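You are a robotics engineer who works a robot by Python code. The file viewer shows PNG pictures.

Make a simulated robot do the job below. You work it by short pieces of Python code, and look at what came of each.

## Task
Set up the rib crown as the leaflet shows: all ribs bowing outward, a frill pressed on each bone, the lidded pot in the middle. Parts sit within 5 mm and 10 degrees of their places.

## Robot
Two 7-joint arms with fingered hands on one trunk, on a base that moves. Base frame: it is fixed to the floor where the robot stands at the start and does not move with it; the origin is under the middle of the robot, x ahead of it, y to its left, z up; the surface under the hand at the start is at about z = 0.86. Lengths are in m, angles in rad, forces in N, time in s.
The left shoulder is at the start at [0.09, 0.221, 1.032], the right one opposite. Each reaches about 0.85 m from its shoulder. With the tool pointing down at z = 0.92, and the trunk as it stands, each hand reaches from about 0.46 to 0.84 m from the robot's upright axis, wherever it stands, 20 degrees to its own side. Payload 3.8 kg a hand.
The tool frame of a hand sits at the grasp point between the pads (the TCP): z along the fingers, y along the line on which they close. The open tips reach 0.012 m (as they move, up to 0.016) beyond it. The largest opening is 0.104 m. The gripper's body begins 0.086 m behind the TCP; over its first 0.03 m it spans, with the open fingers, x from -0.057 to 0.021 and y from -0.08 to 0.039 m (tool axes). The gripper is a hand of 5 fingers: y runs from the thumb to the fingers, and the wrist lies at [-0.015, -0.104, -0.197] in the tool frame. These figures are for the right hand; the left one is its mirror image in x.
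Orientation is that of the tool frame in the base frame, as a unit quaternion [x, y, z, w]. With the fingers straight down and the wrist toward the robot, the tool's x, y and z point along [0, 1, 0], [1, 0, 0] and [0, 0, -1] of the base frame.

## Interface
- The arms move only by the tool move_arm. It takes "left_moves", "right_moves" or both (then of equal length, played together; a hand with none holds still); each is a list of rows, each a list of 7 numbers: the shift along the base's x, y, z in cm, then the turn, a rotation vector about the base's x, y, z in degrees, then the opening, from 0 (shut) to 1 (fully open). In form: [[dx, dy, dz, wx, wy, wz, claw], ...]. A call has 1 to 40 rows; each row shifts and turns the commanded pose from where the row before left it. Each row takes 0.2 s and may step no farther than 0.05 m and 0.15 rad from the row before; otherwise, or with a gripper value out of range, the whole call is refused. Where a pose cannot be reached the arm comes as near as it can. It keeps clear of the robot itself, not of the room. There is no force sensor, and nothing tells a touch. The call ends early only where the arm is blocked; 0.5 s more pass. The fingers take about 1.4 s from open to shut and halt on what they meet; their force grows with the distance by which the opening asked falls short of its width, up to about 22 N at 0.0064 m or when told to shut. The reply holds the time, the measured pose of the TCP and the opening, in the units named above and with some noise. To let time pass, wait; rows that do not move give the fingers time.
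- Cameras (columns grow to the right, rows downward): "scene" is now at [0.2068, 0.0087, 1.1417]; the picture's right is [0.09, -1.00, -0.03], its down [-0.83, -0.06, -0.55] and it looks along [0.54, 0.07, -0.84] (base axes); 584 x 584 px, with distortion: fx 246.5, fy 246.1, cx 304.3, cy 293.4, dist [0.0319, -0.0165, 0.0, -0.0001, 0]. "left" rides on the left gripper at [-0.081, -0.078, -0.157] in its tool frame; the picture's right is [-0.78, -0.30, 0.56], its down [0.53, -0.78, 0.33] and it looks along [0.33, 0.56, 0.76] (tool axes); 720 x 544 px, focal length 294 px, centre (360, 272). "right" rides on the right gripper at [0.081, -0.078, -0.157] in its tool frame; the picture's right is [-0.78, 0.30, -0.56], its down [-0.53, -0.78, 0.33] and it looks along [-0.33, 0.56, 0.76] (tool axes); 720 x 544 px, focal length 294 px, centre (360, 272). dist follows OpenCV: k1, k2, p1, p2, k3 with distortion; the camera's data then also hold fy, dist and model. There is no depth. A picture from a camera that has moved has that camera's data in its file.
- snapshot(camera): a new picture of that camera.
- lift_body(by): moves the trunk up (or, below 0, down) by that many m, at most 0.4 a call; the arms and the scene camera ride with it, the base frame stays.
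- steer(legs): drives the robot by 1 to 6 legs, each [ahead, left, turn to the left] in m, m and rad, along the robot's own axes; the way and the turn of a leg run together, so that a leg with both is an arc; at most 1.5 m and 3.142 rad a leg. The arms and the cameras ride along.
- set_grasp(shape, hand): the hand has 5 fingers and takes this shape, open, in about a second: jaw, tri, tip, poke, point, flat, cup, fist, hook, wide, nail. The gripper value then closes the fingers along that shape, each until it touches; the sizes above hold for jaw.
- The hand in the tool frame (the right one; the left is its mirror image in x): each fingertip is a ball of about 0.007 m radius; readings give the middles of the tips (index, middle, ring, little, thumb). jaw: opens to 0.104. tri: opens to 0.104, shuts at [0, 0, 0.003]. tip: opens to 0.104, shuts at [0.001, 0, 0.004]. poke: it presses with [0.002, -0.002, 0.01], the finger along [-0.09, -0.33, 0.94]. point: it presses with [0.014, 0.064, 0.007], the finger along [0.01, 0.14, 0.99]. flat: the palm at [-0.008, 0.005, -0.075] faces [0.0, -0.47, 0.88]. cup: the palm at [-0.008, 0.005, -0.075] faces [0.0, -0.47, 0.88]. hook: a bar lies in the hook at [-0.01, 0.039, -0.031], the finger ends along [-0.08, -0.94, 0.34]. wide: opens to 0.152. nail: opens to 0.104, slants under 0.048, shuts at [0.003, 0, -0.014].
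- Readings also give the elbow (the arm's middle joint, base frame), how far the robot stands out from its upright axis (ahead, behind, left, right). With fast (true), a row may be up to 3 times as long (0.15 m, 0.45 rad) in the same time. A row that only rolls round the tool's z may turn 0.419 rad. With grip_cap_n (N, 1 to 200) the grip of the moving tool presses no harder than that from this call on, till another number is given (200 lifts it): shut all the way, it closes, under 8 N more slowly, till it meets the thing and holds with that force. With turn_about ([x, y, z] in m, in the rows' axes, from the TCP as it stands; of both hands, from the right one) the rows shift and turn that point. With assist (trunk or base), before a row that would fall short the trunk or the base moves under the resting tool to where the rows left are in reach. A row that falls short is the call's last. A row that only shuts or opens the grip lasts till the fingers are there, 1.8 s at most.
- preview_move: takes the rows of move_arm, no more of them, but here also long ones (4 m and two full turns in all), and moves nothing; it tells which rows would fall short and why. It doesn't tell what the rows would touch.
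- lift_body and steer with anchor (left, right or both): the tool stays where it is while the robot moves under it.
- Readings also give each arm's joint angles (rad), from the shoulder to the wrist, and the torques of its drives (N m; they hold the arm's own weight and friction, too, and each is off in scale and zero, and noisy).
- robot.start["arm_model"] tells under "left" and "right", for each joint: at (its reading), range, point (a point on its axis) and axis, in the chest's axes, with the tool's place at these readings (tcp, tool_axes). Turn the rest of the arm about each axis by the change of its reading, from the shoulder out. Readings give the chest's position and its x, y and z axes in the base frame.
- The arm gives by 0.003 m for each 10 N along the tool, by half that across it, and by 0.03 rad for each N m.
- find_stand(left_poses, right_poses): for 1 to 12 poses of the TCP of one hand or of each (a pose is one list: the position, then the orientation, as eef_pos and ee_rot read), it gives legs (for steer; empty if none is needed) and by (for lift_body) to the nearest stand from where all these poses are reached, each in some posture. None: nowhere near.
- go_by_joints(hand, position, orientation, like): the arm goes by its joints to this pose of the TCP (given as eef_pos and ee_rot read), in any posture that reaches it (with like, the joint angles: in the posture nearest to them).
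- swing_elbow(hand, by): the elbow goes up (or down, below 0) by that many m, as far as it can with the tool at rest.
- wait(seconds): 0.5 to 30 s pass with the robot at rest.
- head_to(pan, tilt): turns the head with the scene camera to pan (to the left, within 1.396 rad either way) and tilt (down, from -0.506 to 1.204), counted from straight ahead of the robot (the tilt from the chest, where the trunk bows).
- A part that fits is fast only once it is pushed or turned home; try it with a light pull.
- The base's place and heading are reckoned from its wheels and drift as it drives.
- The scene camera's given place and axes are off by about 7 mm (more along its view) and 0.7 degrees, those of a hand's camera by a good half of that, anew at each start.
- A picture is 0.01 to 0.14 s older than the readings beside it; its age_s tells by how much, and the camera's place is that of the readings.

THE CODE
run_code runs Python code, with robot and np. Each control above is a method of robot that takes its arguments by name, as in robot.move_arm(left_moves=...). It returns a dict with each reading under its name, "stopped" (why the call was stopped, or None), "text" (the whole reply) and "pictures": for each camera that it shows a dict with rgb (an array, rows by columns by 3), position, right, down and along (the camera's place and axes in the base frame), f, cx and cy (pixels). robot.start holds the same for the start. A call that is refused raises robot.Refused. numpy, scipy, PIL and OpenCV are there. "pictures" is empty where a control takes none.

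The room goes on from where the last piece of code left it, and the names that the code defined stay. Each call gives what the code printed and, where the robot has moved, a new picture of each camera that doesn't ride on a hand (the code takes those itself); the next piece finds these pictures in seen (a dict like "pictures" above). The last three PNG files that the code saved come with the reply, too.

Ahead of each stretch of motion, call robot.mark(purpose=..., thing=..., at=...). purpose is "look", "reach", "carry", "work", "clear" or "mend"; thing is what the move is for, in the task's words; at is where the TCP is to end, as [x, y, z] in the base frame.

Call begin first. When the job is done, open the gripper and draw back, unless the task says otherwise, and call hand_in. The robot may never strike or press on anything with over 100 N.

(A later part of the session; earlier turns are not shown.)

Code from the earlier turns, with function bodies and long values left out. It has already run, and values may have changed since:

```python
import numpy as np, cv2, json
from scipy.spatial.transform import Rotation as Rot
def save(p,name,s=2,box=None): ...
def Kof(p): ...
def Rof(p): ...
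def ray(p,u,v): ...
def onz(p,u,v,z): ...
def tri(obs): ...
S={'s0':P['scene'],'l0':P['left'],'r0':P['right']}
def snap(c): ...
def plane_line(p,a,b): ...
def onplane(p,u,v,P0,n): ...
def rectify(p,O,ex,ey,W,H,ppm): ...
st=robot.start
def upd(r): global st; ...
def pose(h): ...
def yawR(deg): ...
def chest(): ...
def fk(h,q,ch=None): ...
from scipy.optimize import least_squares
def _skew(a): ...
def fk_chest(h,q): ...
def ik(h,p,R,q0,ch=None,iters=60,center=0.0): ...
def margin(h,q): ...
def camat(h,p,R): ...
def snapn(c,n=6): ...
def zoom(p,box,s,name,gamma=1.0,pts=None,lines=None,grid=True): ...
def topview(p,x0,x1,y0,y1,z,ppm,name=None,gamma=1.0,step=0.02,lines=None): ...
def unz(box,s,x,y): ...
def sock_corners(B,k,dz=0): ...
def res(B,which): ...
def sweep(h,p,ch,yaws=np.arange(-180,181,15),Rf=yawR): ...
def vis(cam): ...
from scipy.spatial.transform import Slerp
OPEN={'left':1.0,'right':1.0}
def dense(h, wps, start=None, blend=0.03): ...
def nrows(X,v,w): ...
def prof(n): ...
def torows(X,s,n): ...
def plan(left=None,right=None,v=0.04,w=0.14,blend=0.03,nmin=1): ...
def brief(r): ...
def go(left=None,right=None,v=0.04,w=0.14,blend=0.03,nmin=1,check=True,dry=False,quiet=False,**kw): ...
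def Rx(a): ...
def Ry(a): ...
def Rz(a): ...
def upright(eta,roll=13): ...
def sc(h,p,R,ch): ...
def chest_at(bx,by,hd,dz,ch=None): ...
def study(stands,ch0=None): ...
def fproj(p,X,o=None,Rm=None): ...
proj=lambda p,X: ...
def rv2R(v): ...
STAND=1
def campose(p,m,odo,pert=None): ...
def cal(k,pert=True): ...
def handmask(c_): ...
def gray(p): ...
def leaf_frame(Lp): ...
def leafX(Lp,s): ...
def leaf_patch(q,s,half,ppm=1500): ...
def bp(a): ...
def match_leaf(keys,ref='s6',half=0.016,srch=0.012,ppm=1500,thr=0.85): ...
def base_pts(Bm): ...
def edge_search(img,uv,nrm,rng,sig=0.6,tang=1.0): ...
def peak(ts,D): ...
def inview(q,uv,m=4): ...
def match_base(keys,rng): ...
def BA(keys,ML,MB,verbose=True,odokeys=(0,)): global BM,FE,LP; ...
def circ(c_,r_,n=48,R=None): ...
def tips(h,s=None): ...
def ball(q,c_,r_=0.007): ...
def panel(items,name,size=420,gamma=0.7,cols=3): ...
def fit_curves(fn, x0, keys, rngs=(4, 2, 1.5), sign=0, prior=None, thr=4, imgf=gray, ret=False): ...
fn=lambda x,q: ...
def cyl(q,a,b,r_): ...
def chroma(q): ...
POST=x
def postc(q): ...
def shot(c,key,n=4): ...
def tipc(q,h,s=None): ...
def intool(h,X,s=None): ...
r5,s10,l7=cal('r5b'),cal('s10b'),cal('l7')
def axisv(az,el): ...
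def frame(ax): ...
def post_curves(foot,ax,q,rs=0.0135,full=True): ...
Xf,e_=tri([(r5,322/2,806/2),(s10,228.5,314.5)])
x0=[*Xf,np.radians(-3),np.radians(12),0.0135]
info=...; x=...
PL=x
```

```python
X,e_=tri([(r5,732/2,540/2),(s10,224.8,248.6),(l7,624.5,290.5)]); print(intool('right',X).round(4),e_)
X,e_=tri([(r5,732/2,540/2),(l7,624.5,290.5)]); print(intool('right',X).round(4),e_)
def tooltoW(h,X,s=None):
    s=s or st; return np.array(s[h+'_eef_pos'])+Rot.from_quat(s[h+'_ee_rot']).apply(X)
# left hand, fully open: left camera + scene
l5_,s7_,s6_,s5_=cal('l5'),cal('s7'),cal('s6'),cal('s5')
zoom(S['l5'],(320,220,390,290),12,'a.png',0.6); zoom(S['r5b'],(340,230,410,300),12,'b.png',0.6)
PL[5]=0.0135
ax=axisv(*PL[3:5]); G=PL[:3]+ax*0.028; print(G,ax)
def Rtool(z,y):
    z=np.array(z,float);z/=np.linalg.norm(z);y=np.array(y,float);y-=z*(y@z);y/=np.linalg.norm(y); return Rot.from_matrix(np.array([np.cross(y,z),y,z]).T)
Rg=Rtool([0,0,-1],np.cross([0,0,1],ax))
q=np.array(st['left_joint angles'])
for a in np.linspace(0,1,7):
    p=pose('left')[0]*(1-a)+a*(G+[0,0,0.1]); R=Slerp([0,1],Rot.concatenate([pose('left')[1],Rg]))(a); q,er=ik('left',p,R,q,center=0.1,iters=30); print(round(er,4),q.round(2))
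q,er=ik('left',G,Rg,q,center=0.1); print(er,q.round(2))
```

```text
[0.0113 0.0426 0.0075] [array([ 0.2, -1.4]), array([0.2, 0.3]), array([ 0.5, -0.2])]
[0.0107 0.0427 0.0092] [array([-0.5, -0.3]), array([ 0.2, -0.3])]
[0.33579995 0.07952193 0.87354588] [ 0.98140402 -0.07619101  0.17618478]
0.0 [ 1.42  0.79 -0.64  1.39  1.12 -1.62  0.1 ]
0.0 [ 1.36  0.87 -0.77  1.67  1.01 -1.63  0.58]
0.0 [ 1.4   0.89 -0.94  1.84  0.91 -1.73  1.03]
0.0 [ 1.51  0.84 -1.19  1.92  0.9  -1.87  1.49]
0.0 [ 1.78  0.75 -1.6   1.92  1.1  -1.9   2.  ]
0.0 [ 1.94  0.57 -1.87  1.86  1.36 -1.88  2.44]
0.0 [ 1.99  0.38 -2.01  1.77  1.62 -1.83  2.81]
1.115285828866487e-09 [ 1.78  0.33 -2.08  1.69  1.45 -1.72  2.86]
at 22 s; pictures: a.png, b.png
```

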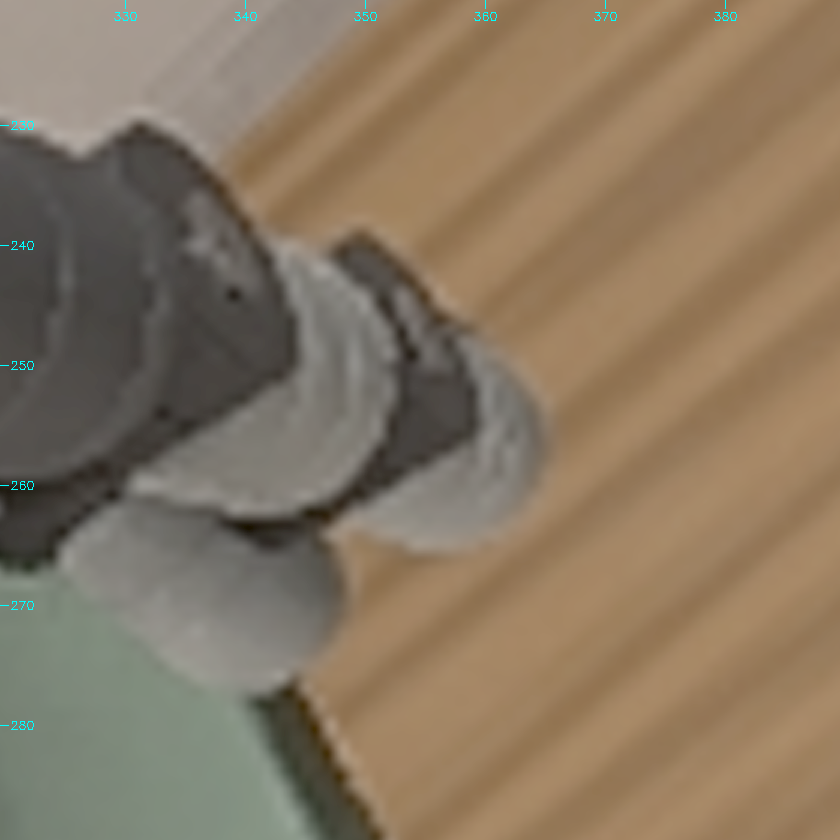

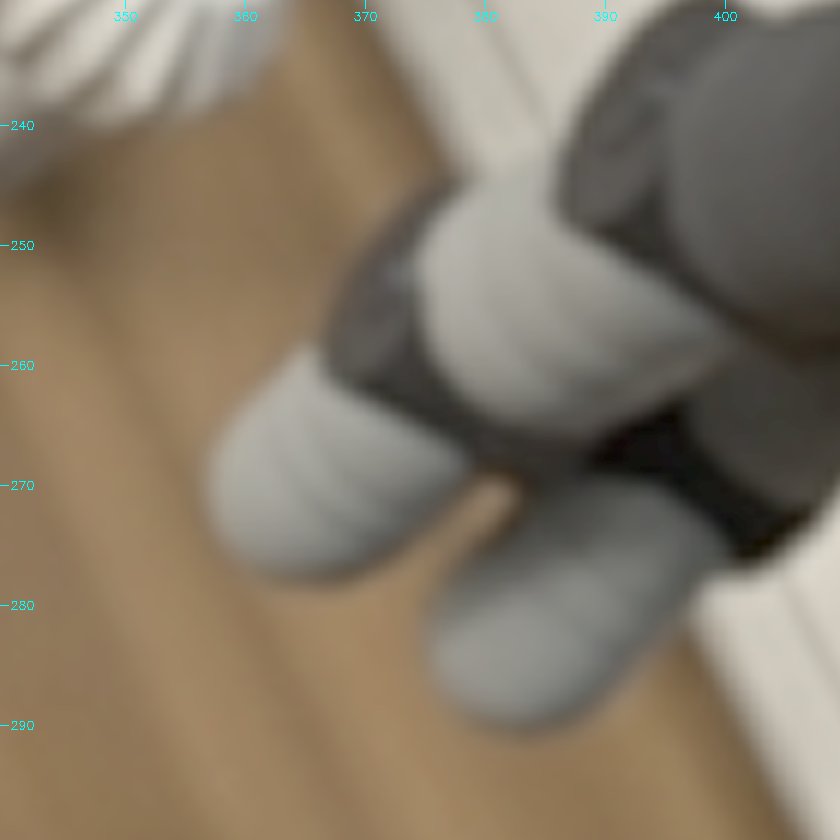

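```python
print(st['text'])
for k in ('r2','r3','r4','r5'):
    s=S[k]['st']; print(k,s['t'],s['chest position'],s['chest axes'][0],s['right_eef_pos'],s['right_elbow'],s['robot x, y, heading'],s['trunk travel left (down, up)'])
a=np.array(S['r4']['st']['right_joint angles']);b=np.array(S['r5']['st']['right_joint angles'])
p0=fk('right',a)[0];R0_=fk('right',a)[1]
for i in range(7):
    q=a.copy();q[i]=b[i]; print(i,(1000*R0_.T@(fk('right',q)[0]-p0)).round(1))
```

```text
t: 21.8
left_eef_pos: [0.4984, 0.2549, 1.1711]
left_ee_rot: [0.802, 0.598, -0.002, -0.001]
left_grip_width: 0.1021
left_shape: tri
left_fingertips: [[-0.0075, 0.0586, 0.0032], [0.0098, 0.059, 0.0038], [0.0252, -0.0072, -0.0551], [0.0366, -0.0091, -0.0613], [-0.0001, -0.0597, 0.0022]]
left_joint angles: [1.377, 0.752, -0.565, 1.403, 1.065, -1.658, 0.086]
left_joint torques: [11.45, 2.29, 5.4, 1.44, -0.06, 1.1, 0.1]
left_elbow: [0.1617, 0.3734, 1.1615]
right_eef_pos: [0.4123, 0.0502, 0.9347]
right_ee_rot: [0.514, 0.858, 0.002, 0.004]
right_grip_width: 0.0781
right_shape: tri
right_fingertips: [[0.009, 0.0451, 0.0037], [-0.0089, 0.0448, 0.0044], [-0.0247, -0.007, -0.0559], [-0.0375, -0.0077, -0.0617], [0.0004, -0.0461, 0.0029]]
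right_joint angles: [1.428, 0.297, -1.494, 1.595, -2.279, 1.134, -2.267]
right_joint torques: [16.43, -0.98, 8.1, 1.77, -0.46, -0.57, 0.01]
right_elbow: [0.1969, -0.3139, 1.133]
right joints allow a turn about the tool's z of: [1.745, -0.524]
trunk travel left (down, up): [-0.273, 0.183]
robot x, y, heading: [-0.1133, -0.028, -0.031]
stands out: [0.678, 0.367, 0.484, 0.339]
chest position: [-0.1152, -0.0282, 1.2013]
chest axes: [[0.9956, -0.0292, -0.0895], [0.0293, 0.9996, 0.0], [0.0895, -0.0026, 0.996]]
head pan, tilt: [-0.099, 0.85]
r2 16.6 [-0.1152, -0.0282, 1.2013] [0.9956, -0.0292, -0.0895] [0.4225, -0.2448, 1.3068] [0.1344, -0.4289, 1.2879] [-0.1133, -0.028, -0.031] [-0.273, 0.183]
r3 18.6 [-0.1152, -0.0282, 1.2013] [0.9956, -0.0292, -0.0895] [0.3851, -0.1002, 1.1408] [0.1624, -0.4146, 1.2167] [-0.1133, -0.028, -0.031] [-0.273, 0.183]
r4 20.6 [-0.1153, -0.0282, 1.2013] [0.9956, -0.0292, -0.0895] [0.4051, 0.0433, 0.9974] [0.2014, -0.3217, 1.1607] [-0.1133, -0.028, -0.031] [-0.273, 0.183]
r5 21.8 [-0.1152, -0.0282, 1.2013] [0.9956, -0.0292, -0.0895] [0.4123, 0.0502, 0.9347] [0.1969, -0.3139, 1.133] [-0.1133, -0.028, -0.031] [-0.273, 0.183]
0 [  8.6 -15.7  39.1]
1 [15.3 -0.7 -1.1]
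2 [ -5.6 -13.3  35.6]
3 [-20.5  10.8   3.6]
4 [-16.2  15.2  -8.3]
5 [18.3 12.8 -9.6]
6 [ 0.8  0.3 -0.2]
at 22 s; pictures: none, as the robot has not moved
```

```python
def sim(h,wps,q0=None,start=None,ch=None,verbose=True,center=0.05):
    X=dense(h,wps,start=start); s=nrows(X,0.04,0.14); n=max(2,int(s[-1])+1); rows,Y=torows(X,s,n); q=np.array(st[h+'_joint angles'] if q0 is None else q0); worst=0;mm=9;Q=[]
    for y in Y[1:]:
        q,er=ik(h,y[:3],Rot.from_quat(y[3:7]),q,ch=ch,center=center,iters=24); worst=max(worst,er); mm=min(mm,margin(h,q));Q.append(q)
    if verbose: print(h,'n',n,'worst',round(worst,4),'minmargin',round(mm,2),'q',q.round(2),'elbow',fk(h,q,ch)[2][3].round(2))
    return q,worst,mm,(Y[-1,:3],Rot.from_quat(Y[-1,3:7]))
RgR=Rtool([0,0,-1],-np.cross([0,0,1],ax))
q,_,_,e_=sim('right',[([0.39,0.06,0.99],yawR(0)),(G+[0,0,0.09],RgR),(G,RgR)])
for eta in (0,30,60):
    z=np.array([np.cos(np.radians(eta)),np.sin(np.radians(eta)),0]); R=Rtool(z,np.cross(z,[0,0,1]))
    sim('right',[(G+[0,0,0.09],RgR),([0.40,0.02,1.0],R)],q0=q,start=e_)
q,_,_,e_=sim('left',[(G+[0,0,0.09],Rg),(G,Rg)])
for eta in (-30,-60,-90):
    sim('left',[(G+[0,0,0.09],Rg),([0.40,0.04,1.0],upright(eta,0))],q0=q,start=e_)
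```

```text
right n 18 worst 0.0124 minmargin 0.0 q [ 1.39 -0.4  -1.63  0.78 -2.    2.01 -0.36] elbow [ 0.17 -0.12  1.13]
right n 14 worst 0.0106 minmargin 0.0 q [ 1.79 -0.4  -2.34  1.41 -2.31  2.01  0.89] elbow [ 0.18 -0.12  1.21]
right n 14 worst 0.0105 minmargin 0.0 q [ 1.96 -0.24 -2.47  1.83 -2.68  1.77  1.03] elbow [ 0.19 -0.17  1.26]
right n 16 worst 0.0606 minmargin 0.0 q [ 2.21 -0.24 -2.57  2.03 -2.86  1.46  1.17] elbow [ 0.17 -0.17  1.32]
left n 15 worst 0.0 minmargin 0.04 q [ 1.76  0.35 -2.05  1.69  1.43 -1.74  2.86] elbow [0.22 0.26 1.21]
left n 14 worst 0.0 minmargin 0.01 q [ 0.33  0.59 -0.93  2.12 -0.96 -1.22  2.96] elbow [0.01 0.33 0.95]
left n 15 worst 0.0 minmargin 0.04 q [ 0.06  0.68 -0.48  2.13 -0.58 -0.36  2.72] elbow [-0.04  0.36  0.96]
left n 17 worst 0.0 minmargin 0.15 q [ 0.59  1.02 -0.91  1.83  0.1   0.28  2.47] elbow [0.04 0.43 1.06]
at 22 s; pictures: none, as the robot has not moved
```

```python
G=PL[:3]+ax*0.024
zt=np.cross(ax,np.cross(ax,[0,0,1.])); zt/=np.linalg.norm(zt); print(zt)
Rg=Rtool(zt,-np.cross([0,0,1],ax))
def pron(eta,roll=0):
    z=np.array([np.cos(np.radians(eta)),np.sin(np.radians(eta)),0]); return Rtool(z,np.cross(z,[0,0,1]))*Rot.from_euler('z',roll,degrees=True)
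q,_,_,e_=sim('left',[(G-zt*0.09,Rg),(G,Rg)])
for P_ in ([0.40,0.03,1.02],[0.42,-0.02,1.02]):
  for eta in (-45,-20,0,20):
    sim('left',[(G-zt*0.09,Rg),(P_,pron(eta))],q0=q,start=e_)
```

```text
[ 0.17565622 -0.01363702 -0.98435711]
left n 12 worst 0.0 minmargin 0.38 q [ 0.71  0.88 -0.8   1.9   1.45 -1.16 -0.98] elbow [0.07 0.4  1.05]
left n 14 worst 0.0 minmargin 0.23 q [ 0.33  0.48 -0.17  1.77  1.96 -1.17 -2.78] elbow [0.03 0.32 0.95]
left n 13 worst 0.0 minmargin 0.25 q [ 0.23  0.83 -0.46  2.11  1.82 -0.31 -2.55] elbow [-0.01  0.4   1.  ]
left n 13 worst 0.0 minmargin 0.15 q [ 0.23  0.77 -0.61  2.25 -0.17 -0.36 -0.71] elbow [-0.01  0.38  0.98]
left n 13 worst 0.0 minmargin 0.12 q [ 0.49  0.7  -0.99  2.24 -0.67 -0.93 -0.28] elbow [0.04 0.36 0.98]
left n 14 worst 0.0 minmargin 0.23 q [ 0.44  0.42 -0.31  1.7   1.91 -1.07 -2.77] elbow [0.05 0.3  0.95]
left n 13 worst 0.0 minmargin 0.3 q [ 0.78  0.94 -1.08  2.03  1.16  0.02 -1.7 ] elbow [0.07 0.41 1.06]
left n 13 worst 0.0 minmargin 0.22 q [ 0.39  0.62 -0.76  2.14 -0.22 -0.44 -0.71] elbow [0.03 0.34 0.97]
left n 13 worst 0.0 minmargin 0.19 q [ 0.64  0.54 -1.1   2.1  -0.66 -0.99 -0.28] elbow [0.08 0.31 0.98]
at 22 s; pictures: none, as the robot has not moved
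```

```python
robot.mark(purpose='mend',thing='post',at=[float(v) for v in G])
go(left=[([0.40,0.17,1.04],Slerp([0,1],Rot.concatenate([pose('left')[1],Rg]))(0.6),0.75),(G-zt*0.06,Rg,0.56)],
   right=[([0.41,0.02,1.0],yawR(28),0.85),([0.41,-0.12,1.13],yawR(35),1.0)])
shot('left','l8');shot('right','r6');shot('scene','s11')
print(st['left_fingertips'])
save(S['l8'],'a.png',1.6); save(S['r6'],'b.png',1.6)
```

```text
left n 12 err mm [ 0.9 -1.1 -0.6] deg [ 0.08  0.15 -0.27] w 0.0581 q [0.66, 0.826, -0.6, 1.998, 1.424, -1.354, -0.895]
right n 12 err mm [ 1. -0.  1.] deg [-0.2   0.11 -0.13] w 0.1025 q [1.641, 0.74, -1.175, 1.77, -1.749, 1.353, -2.763]
[[-0.0075, 0.036, 0.0034], [0.0091, 0.0356, 0.004], [0.0246, -0.0074, -0.0559], [0.0368, -0.0082, -0.0622], [-0.0004, -0.0366, 0.0029]]
at 25 s; pictures: scene, a.png, b.png
```

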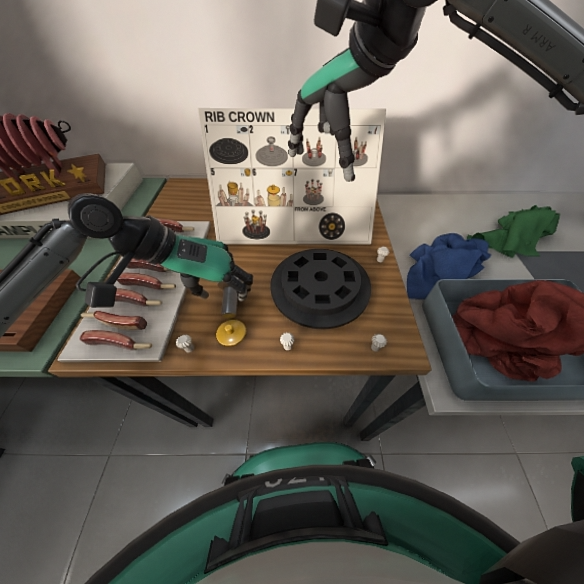

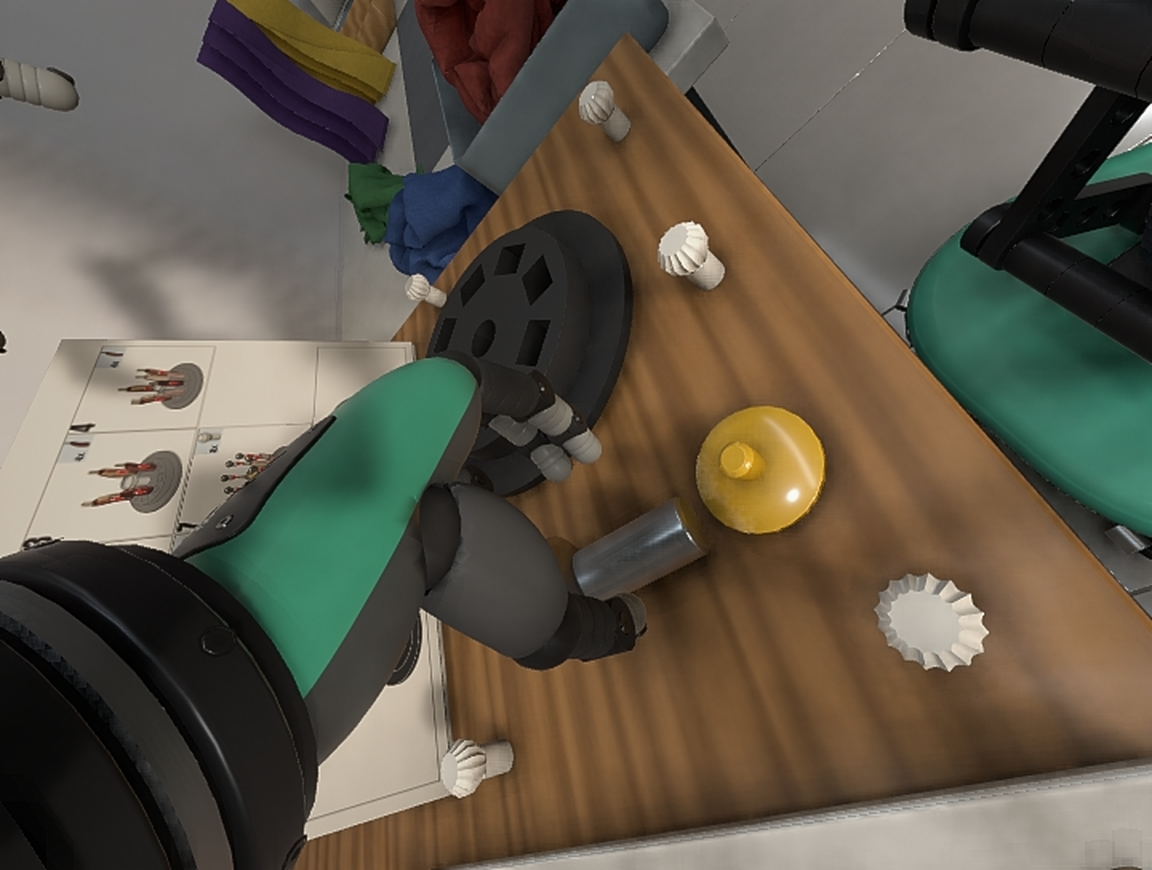

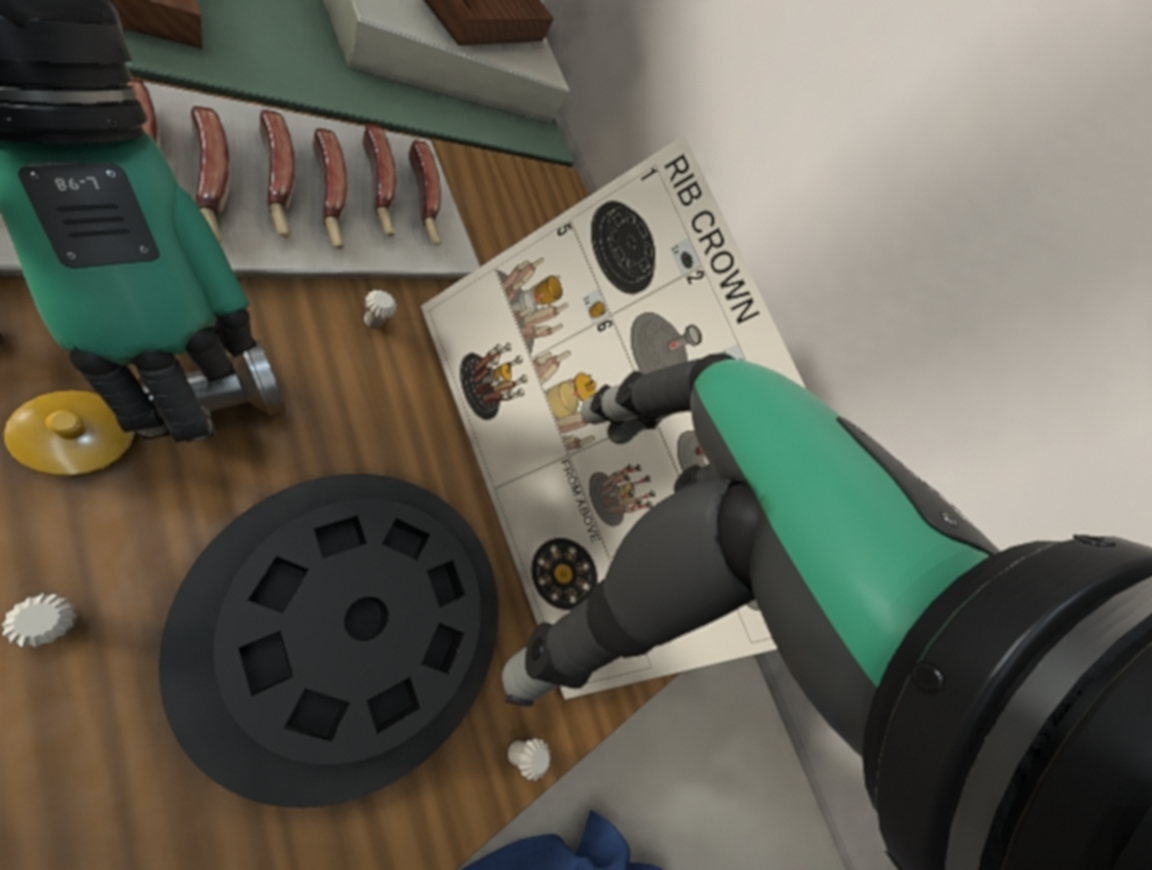

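```python
KEYS=['s0','s1','s5','s6','s7','s8','l0','l1','l2','l4','l5','l8','r0','r1','r2','r3','r4','r5b','r6']
def recal(keys=None,verbose=True,odokeys=(0,)):
    keys=keys or KEYS
    MB=match_base(keys,3); ML=match_leaf(keys,srch=0.008); BA(keys,ML,MB,False,odokeys)
    MB=match_base(keys,1.5); ML=match_leaf(keys,srch=0.005); BA(keys,ML,MB,verbose,odokeys)
recal()
r5,s10,l7,l8,r6=[cal(k) for k in('r5b','s10b','l7','l8','r6')]
def lying(x,q): 
    a=axisv(x[2],x[3]); return post_curves(np.array([x[0],x[1],x[4]]),a,q,0.0137,False)
x,info=fit_curves(lying,[0.308,0.082,np.radians(-4.4),np.radians(12.5),0.8703],[r5,s10,l7,l8],rngs=(3,2,1.5),imgf=chroma,thr=3,prior=np.array([.005,.005,.1,.01,.001])); print(x.round(4),np.degrees(x[2:4]),info)
PL=np.array([x[0],x[1],x[4],x[2],x[3],0.0137]); ax=axisv(x[2],x[3])
panel([(q,PL[:3]+ax*0.04,0.07,post_curves(PL[:3],ax,q,PL[5])) for q in (r5,s10,l8,r6)],'a.png',gamma=0.7,size=560,cols=2)
```

```text
s0 30 0.04 144 0.12 [ 0.5 -0.1 -0.4  0.3 -0.6  0.2]
s1 30 0.06 145 0.11 [ 0.1  0.4 -0.1  0.5  0.   0.6]
s5 14 0.04 35 0.13 [-0.6 -0.5  0.2 -0.4  0.1 -1. ]
s6 40 0.04 142 0.08 [ 0.   0.  -0.1  0.1 -0.   0.1]
s7 40 0.03 141 0.07 [ 0.1 -0.2  0.  -0.1  0.  -0.1]
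s8 34 0.04 141 0.07 [ 0.  -0.2  0.  -0.1 -0.  -0.1]
l0 17 0.1 0 - [ 0.8 -0.2  0.3  0.8 -1.5 -0.2]
l1 20 0.1 0 - [-0.2  0.3 -0.1  0.5  1.2  0.1]
l2 5 0.16 0 - [ 0.4  1.2 -1.3  1.2  0.4  0.1]
l4 11 0.09 0 - [-0.4 -1.  -0.5 -0.4  0.2 -0.6]
l5 27 0.04 0 - [ 0.1 -0.3  0.4 -0.8 -0.6  0. ]
l8 5 0.04 70 0.07 [-0.4 -0.  -0.   0.1  0.8  0. ]
r0 32 0.07 74 0.12 [-0.7  0.7  0.4  0.5 -0.1  0.9]
r1 40 0.08 116 0.1 [ 0.1 -0.9  0.4 -0.1 -0.3 -0.9]
r2 39 0.07 147 0.08 [ 0.  -0.1 -0.3 -0.2 -0.1 -1.1]
r3 25 0.09 128 0.09 [ 0.3  0.2 -0.6 -0.4 -0.1  1.1]
r4 11 0.06 68 0.14 [ 0.5  0.2 -0.6  0.2 -0.2 -0.7]
r5b 10 0.06 45 0.16 [ 0.3  0.1  0.4  0.2 -1.1 -0. ]
r6 16 0.09 148 0.08 [-0.9  0.2  0.4 -0.6  1.8  0.7]
scene [-3.8  2.7  3.4 15.   4.1 13.4] +- [0.4 0.6 0.6 0.7 0.9 0.9]
left [-1.2  1.1  1.8  4.9 -5.9 -4. ] +- [0.5 0.5 0.6 1.2 0.9 1. ]
right [-5.2  0.3 -1.4  2.3  2.1  4.8] +- [0.6 0.5 0.5 0.8 0.7 0.9]
odo {0: array([ 0.7, -0.4, -0.5]), 1: array([0., 0., 0.])} LP [-8.01 30.03] 0.0076
BM [ 0.3709 -0.1272  0.8899  0.6468  0.064   0.0236  0.0316  0.0153  0.1178
  0.866 ] 37.06 [0.5 0.4 0.6 1.1 0.1 0.  0.  0.  0.1 0.6]
[ 0.3089  0.0808 -0.0733  0.2246  0.8685] [-4.20197881 12.86856365] [(35, 0.45), (78, 0.46), (23, 0.29), (37, 0.26)]
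at 25 s; pictures: a.png
```

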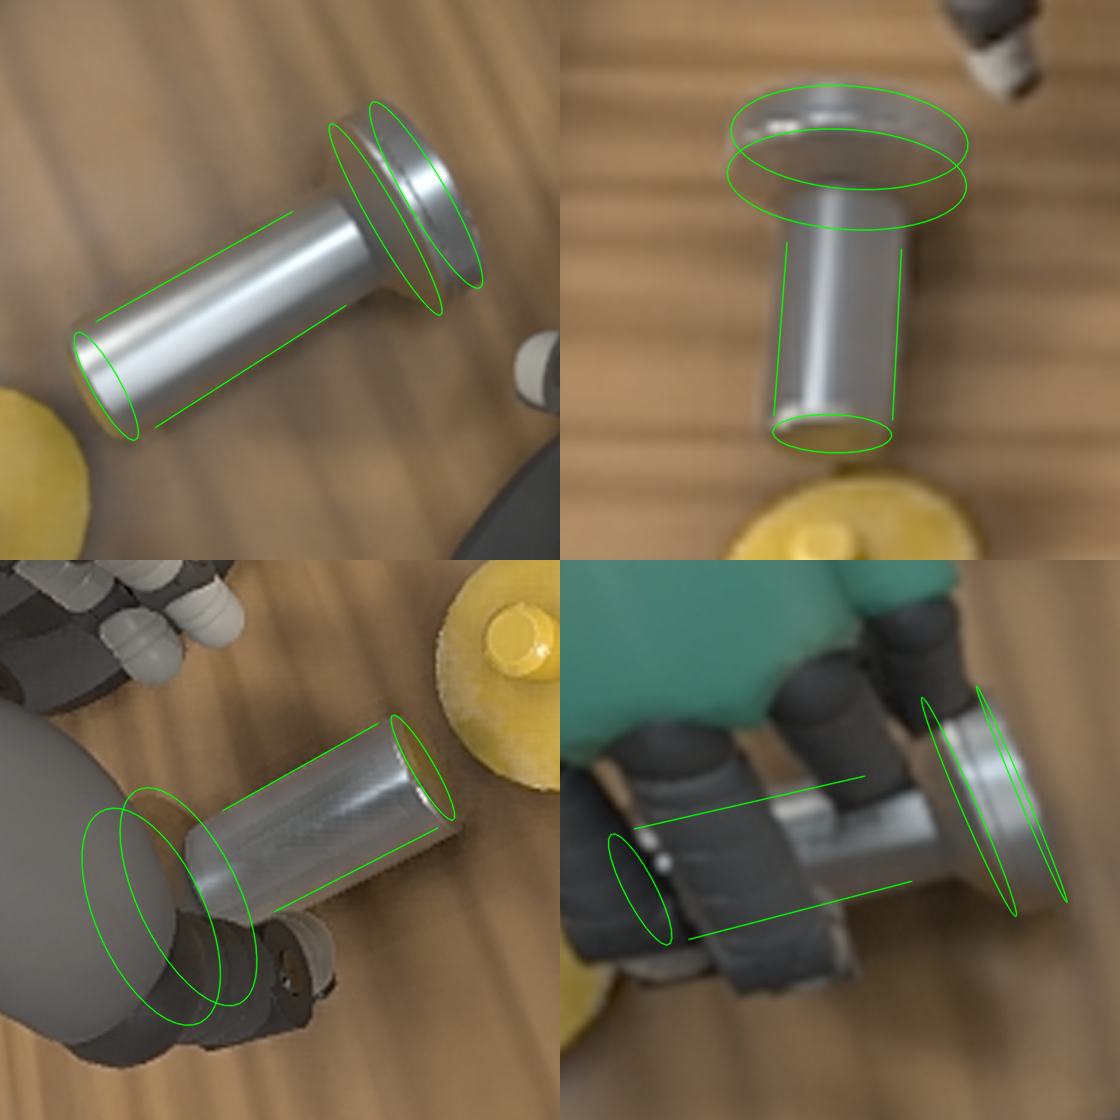

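```python
G=PL[:3]+[0,0.0007,0.001]+ax*0.024
zt=np.cross(ax,np.cross(ax,[0,0,1.])); zt/=np.linalg.norm(zt); Rg=Rtool(zt,-np.cross([0,0,1],ax))
go(left=[(G-zt*0.004,Rg,0.56)],v=0.011)
shot('left','l9');shot('right','r7');shot('scene','s12')
panel([(q,G,0.06,post_curves(PL[:3],ax,q,PL[5])+tipc(q,'left')) for q in (cal('l9'),cal('r7'),cal('s12'))],'a.png',gamma=0.7,size=460)
print(G,st['left_eef_pos'],st['left_fingertips'])
```

```text
left n 7 err mm [-0.8  0.4  0.1] deg [-0.15  0.23  0.49] w 0.0581 q [0.56, 0.826, -0.63, 1.957, 1.342, -1.222, -0.988]
[0.33224646 0.07973875 0.87488333] [0.3306, 0.0802, 0.8789] [[-0.0075, 0.036, 0.0034], [0.0091, 0.0356, 0.004], [0.0246, -0.0074, -0.0559], [0.0368, -0.0082, -0.0622], [-0.0004, -0.0366, 0.0029]]
at 27 s; pictures: scene, a.png
```

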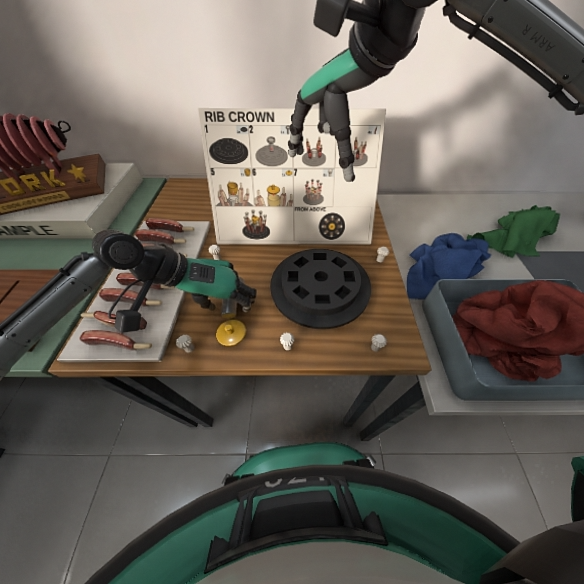

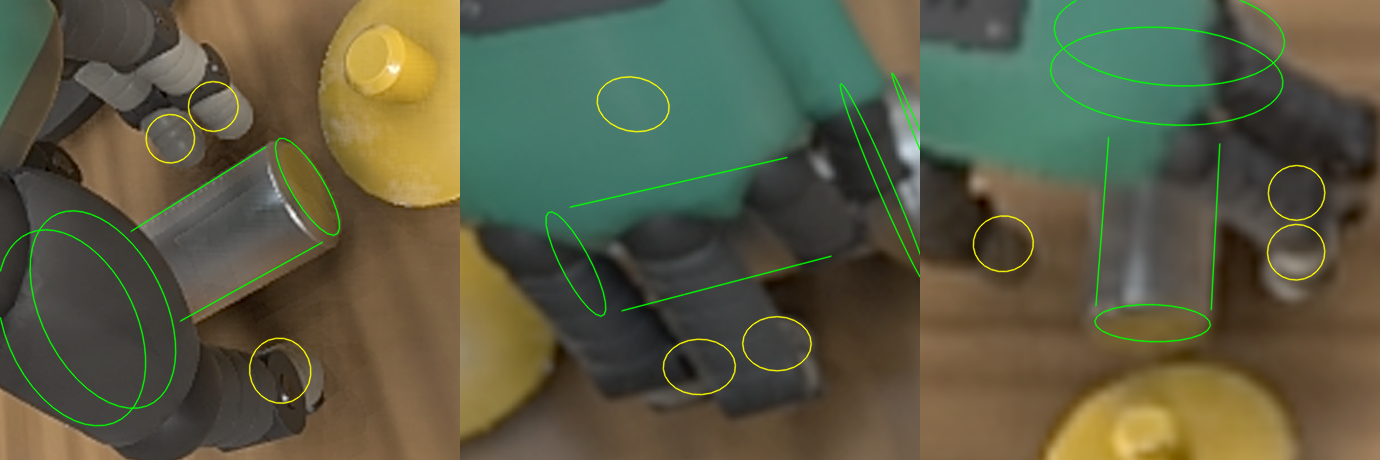

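```python
def grip(h,val,cap=None,extra=0):
    kw={} if cap is None else {'grip_cap_n':cap}
    r=upd(robot.move_arm(**{h+'_moves':[[0,0,0,0,0,0,float(val)]]*(1+extra)},**kw)); OPEN[h]=val
    print(h,'grip',val,'w',r[h+'_grip_width'],'tips',[r[h+'_fingertips'][i] for i in (0,1,4)],r[h+'_eef_pos'],r['stopped']); return r
grip('left',0,15)
shot('left','l10')
go(left=[(G-zt*0.05,Rg,0)],v=0.015)
shot('left','l11');shot('right','r8');shot('scene','s13')
print(st['left_fingertips'])
panel([(cal(k),np.array(S[k]['st']['left_eef_pos']),0.07,tipc(cal(k),'left',S[k]['st'])) for k in ('l10','l11','s13')],'a.png',gamma=0.7,size=460)
```

```text
left grip 0 w 0.0232 tips [[-0.0093, 0.0174, 0.0039], [0.0087, 0.0178, 0.0034], [0.0003, -0.0204, 0.0033]] [0.3303, 0.0806, 0.8791] None
left n 5 err mm [-2.5 -0.8  0.3] deg [-0.21  0.01 -0.09] w 0.0232 q [0.607, 0.855, -0.59, 2.044, 1.388, -1.292, -0.909]
[[-0.0093, 0.0174, 0.0039], [0.0087, 0.0178, 0.0034], [0.0246, -0.0054, -0.0655], [0.0374, -0.005, -0.0713], [0.0003, -0.0204, 0.0033]]
at 30 s; pictures: scene, a.png
```

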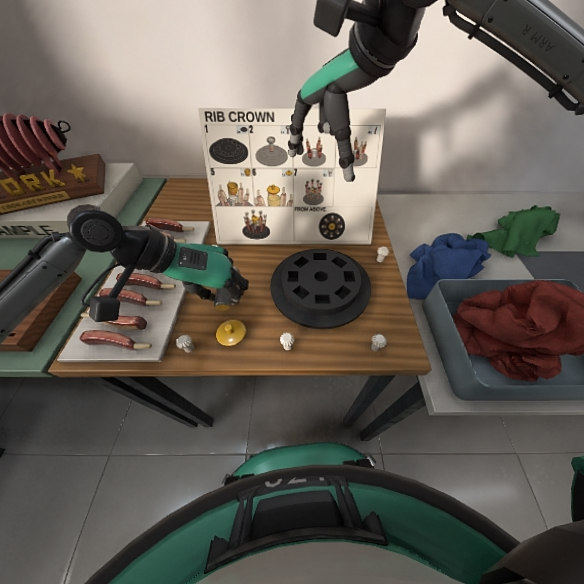

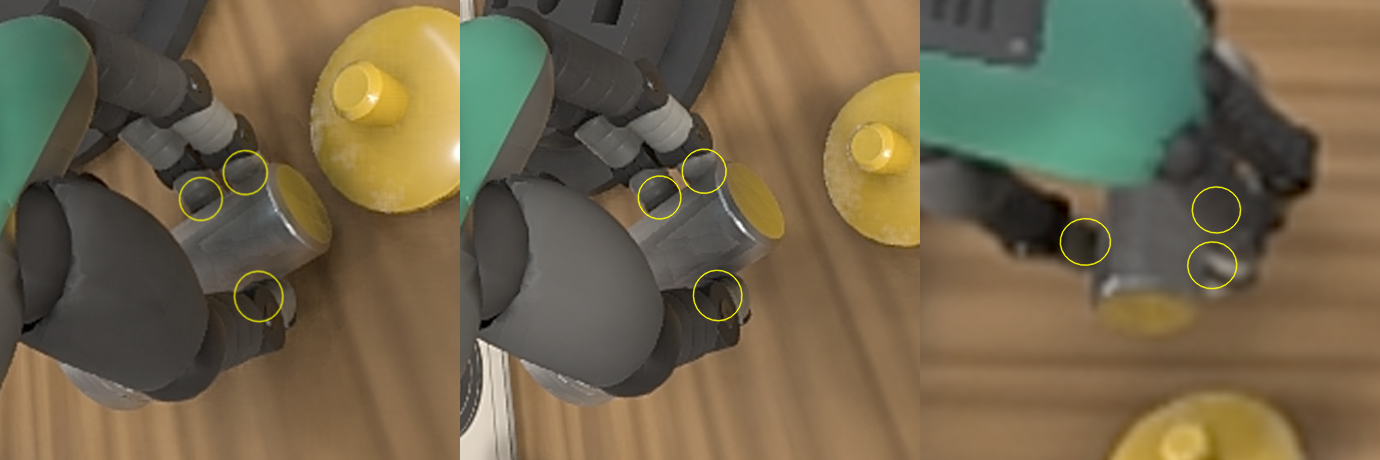

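```python
HP=np.array([0.41,0.03,1.04])
robot.mark(purpose='mend',thing='post',at=[0.41,0.03,1.04])
go(left=[([0.345,0.07,0.98],Slerp([0,1],Rot.concatenate([Rg,pron(-35)]))(0.2),0),(HP,pron(-35),0)],right=[([0.41,-0.06,1.17],yawR(35),1),([0.41,0.03,1.165],yawR(38),1)],w=0.11)
shot('left','l12');shot('right','r9');shot('scene','s14')
save(S['l12'],'a.png',1.5); save(S['r9'],'b.png',1.5); zoom(S['s14'],(130,100,330,300),5,'c.png',0.7)
```

```text
left n 15 err mm [ 0.8  2.1 -0.2] deg [ 0.18 -0.23  0.36] w 0.021 q [0.29, 0.578, -0.225, 1.92, 1.904, -0.883, -2.672]
right n 15 err mm [-1.5  0.6 -0.3] deg [0.1  0.21 0.05] w 0.1025 q [1.765, 0.309, -1.23, 1.515, -1.805, 1.384, -2.627]
at 34 s; pictures: scene, a.png, b.png, c.png
```

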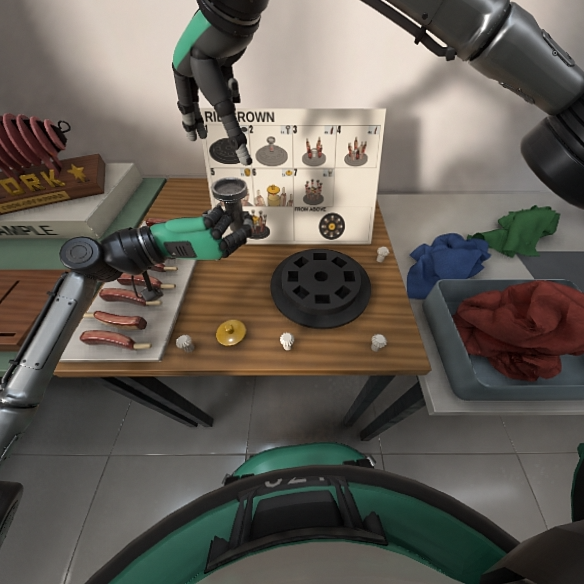

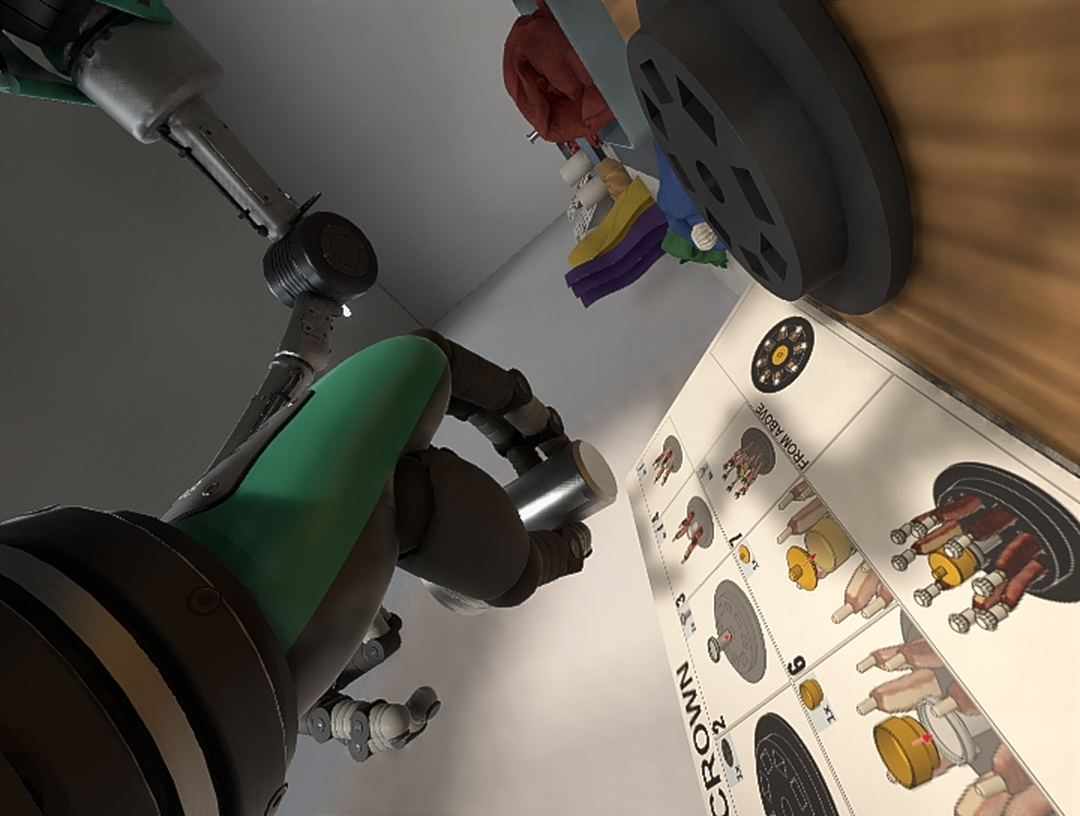

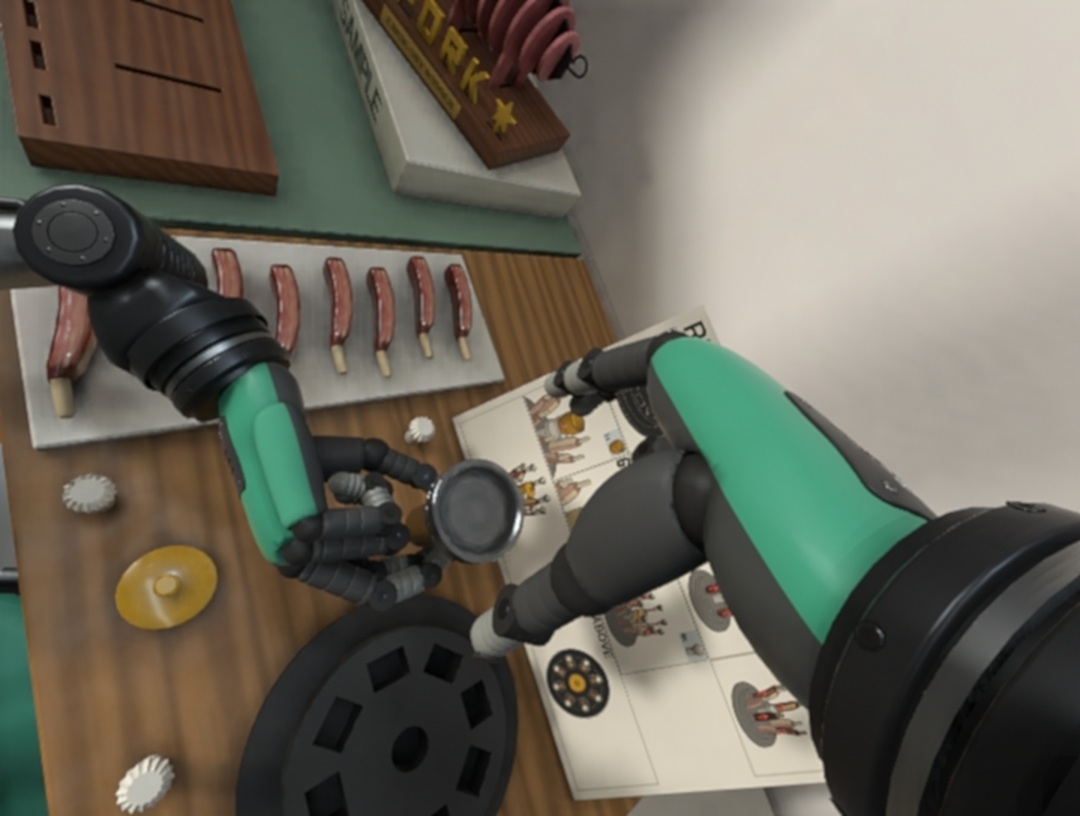

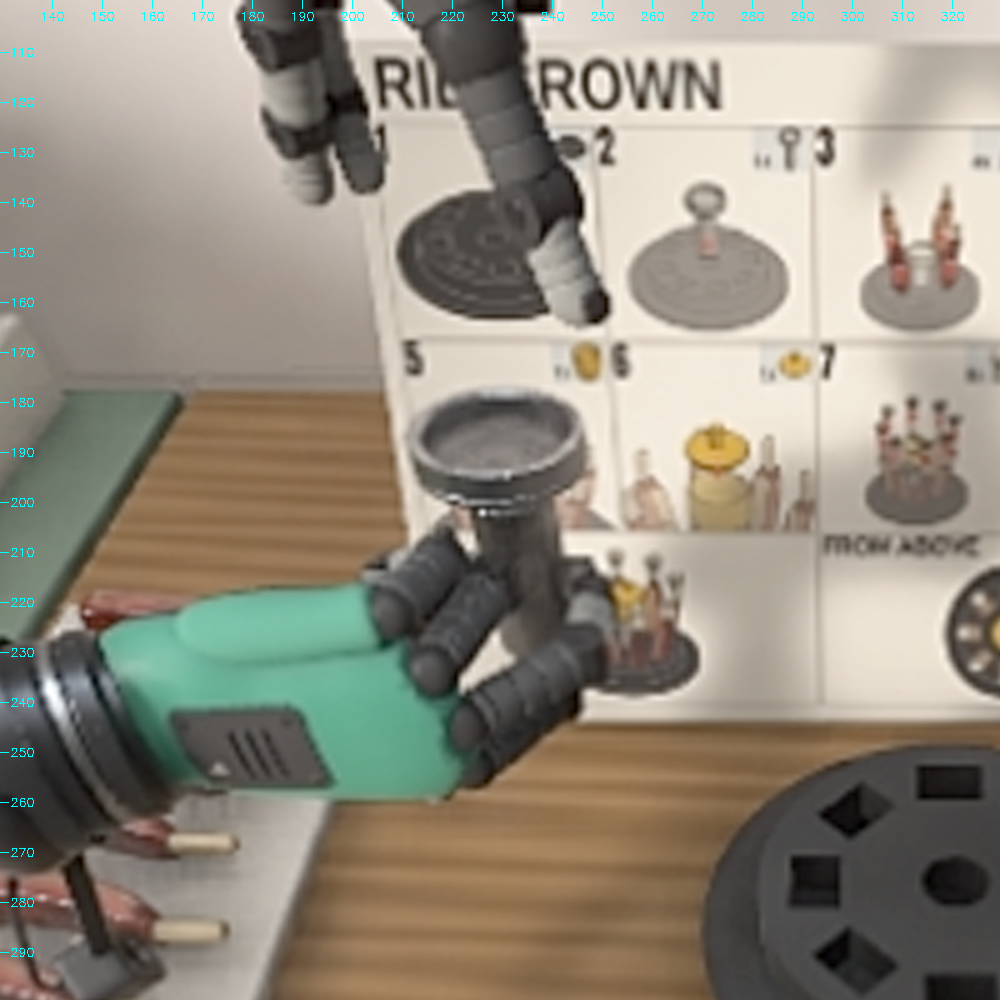

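```python
print(st['left_fingertips'])
l12,r9,s14=[cal(k) for k in('l12','r9','s14')]
Xc,e_=tri([(r9,476/1.5,510/1.5),(s14,229,187)]); print(Xc,e_)
def tilt(x): a=np.array([x[0],x[1],1.]); return a/np.linalg.norm(a)
def upost(x,q):
    a=tilt(x[3:5]); Rm=frame(a); top=x[:3]; foot=top-a*x[5]
    if q is l12: return [circ(foot,0.0128,24,Rm)]+cyl(q,foot+a*0.003,foot+a*0.014,0.0144)
    return [circ(top,0.0288,48,Rm)]
x0=[*Xc,0,0,0.080]
r_=ray(l12,594/1.5,472/1.5); 
f=least_squares(lambda t:np.r_[(fproj(l12,Xc-tilt(t)*0.08)-[594/1.5,472/1.5])],[0,0]); print(f.x); x0[3:5]=f.x
x,info=fit_curves(upost,x0,[l12,r9,s14],rngs=(3,2,1.5),thr=4,prior=np.array([.003,.003,.003,.05,.05,.001])); print(x.round(4),np.degrees(x[3:5]),info); UP=x
def upost_all(x,q):
    a=tilt(x[3:5]); Rm=frame(a); top=x[:3]; foot=top-a*0.08
    return [circ(top,0.0288,48,Rm),circ(top-a*0.012,0.0288,48,Rm),circ(foot,0.0128,24,Rm)]+cyl(q,foot+a*0.002,foot+a*0.058,0.0144)
panel([(q,x[:3]-[0,0,0.04],0.065,upost_all(x,q)+tipc(q,'left')) for q in (l12,r9,s14)],'a.png',gamma=0.6,size=470)
```

```text
[[-0.0088, 0.0165, 0.0044], [0.0087, 0.0178, 0.0034], [0.0247, -0.0043, -0.065], [0.0374, -0.005, -0.0713], [0.0003, -0.0204, 0.0033]]
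[0.41034545 0.03107511 1.09240323] [array([-0.2, -0.2]), array([ 0.1, -0.1])]
[ 0.03940626 -0.18854359]
[ 0.4135  0.0315  1.0911  0.0543 -0.1215  0.0772] [ 3.10835655 -6.95996204] [(36, 0.27), (41, 0.53), (40, 0.27)]
at 34 s; pictures: a.png
```

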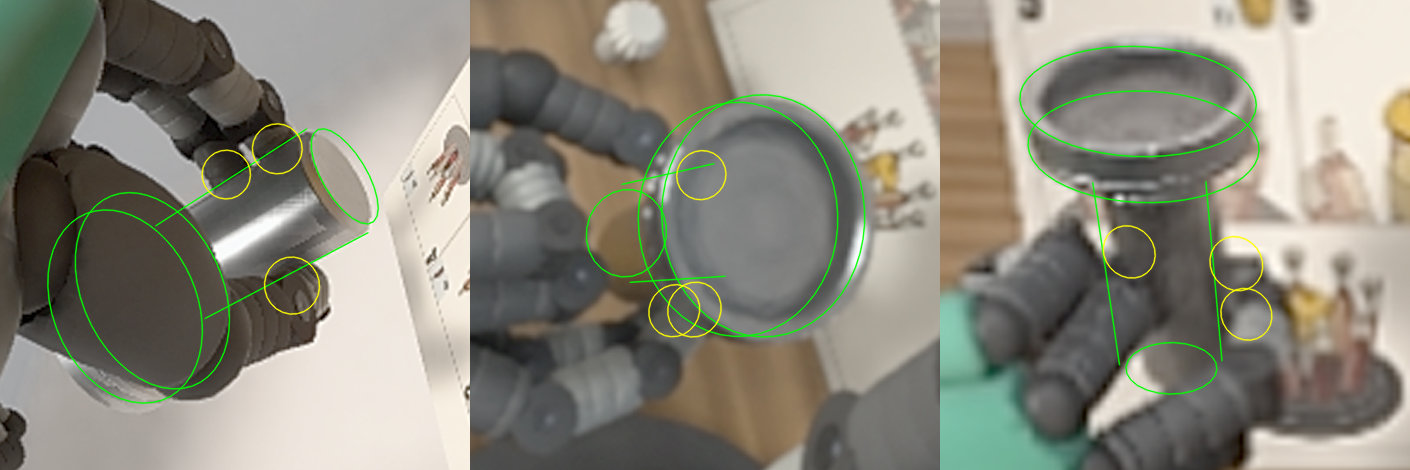

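```python
zoom(l12,(325,280,425,380),9,'a.png',0.6); zoom(r9,(260,295,360,385),9,'b.png',0.6); zoom(s14,(200,168,260,240),13,'c.png',0.7)
```

```text
at 34 s; pictures: a.png, b.png, c.png
```

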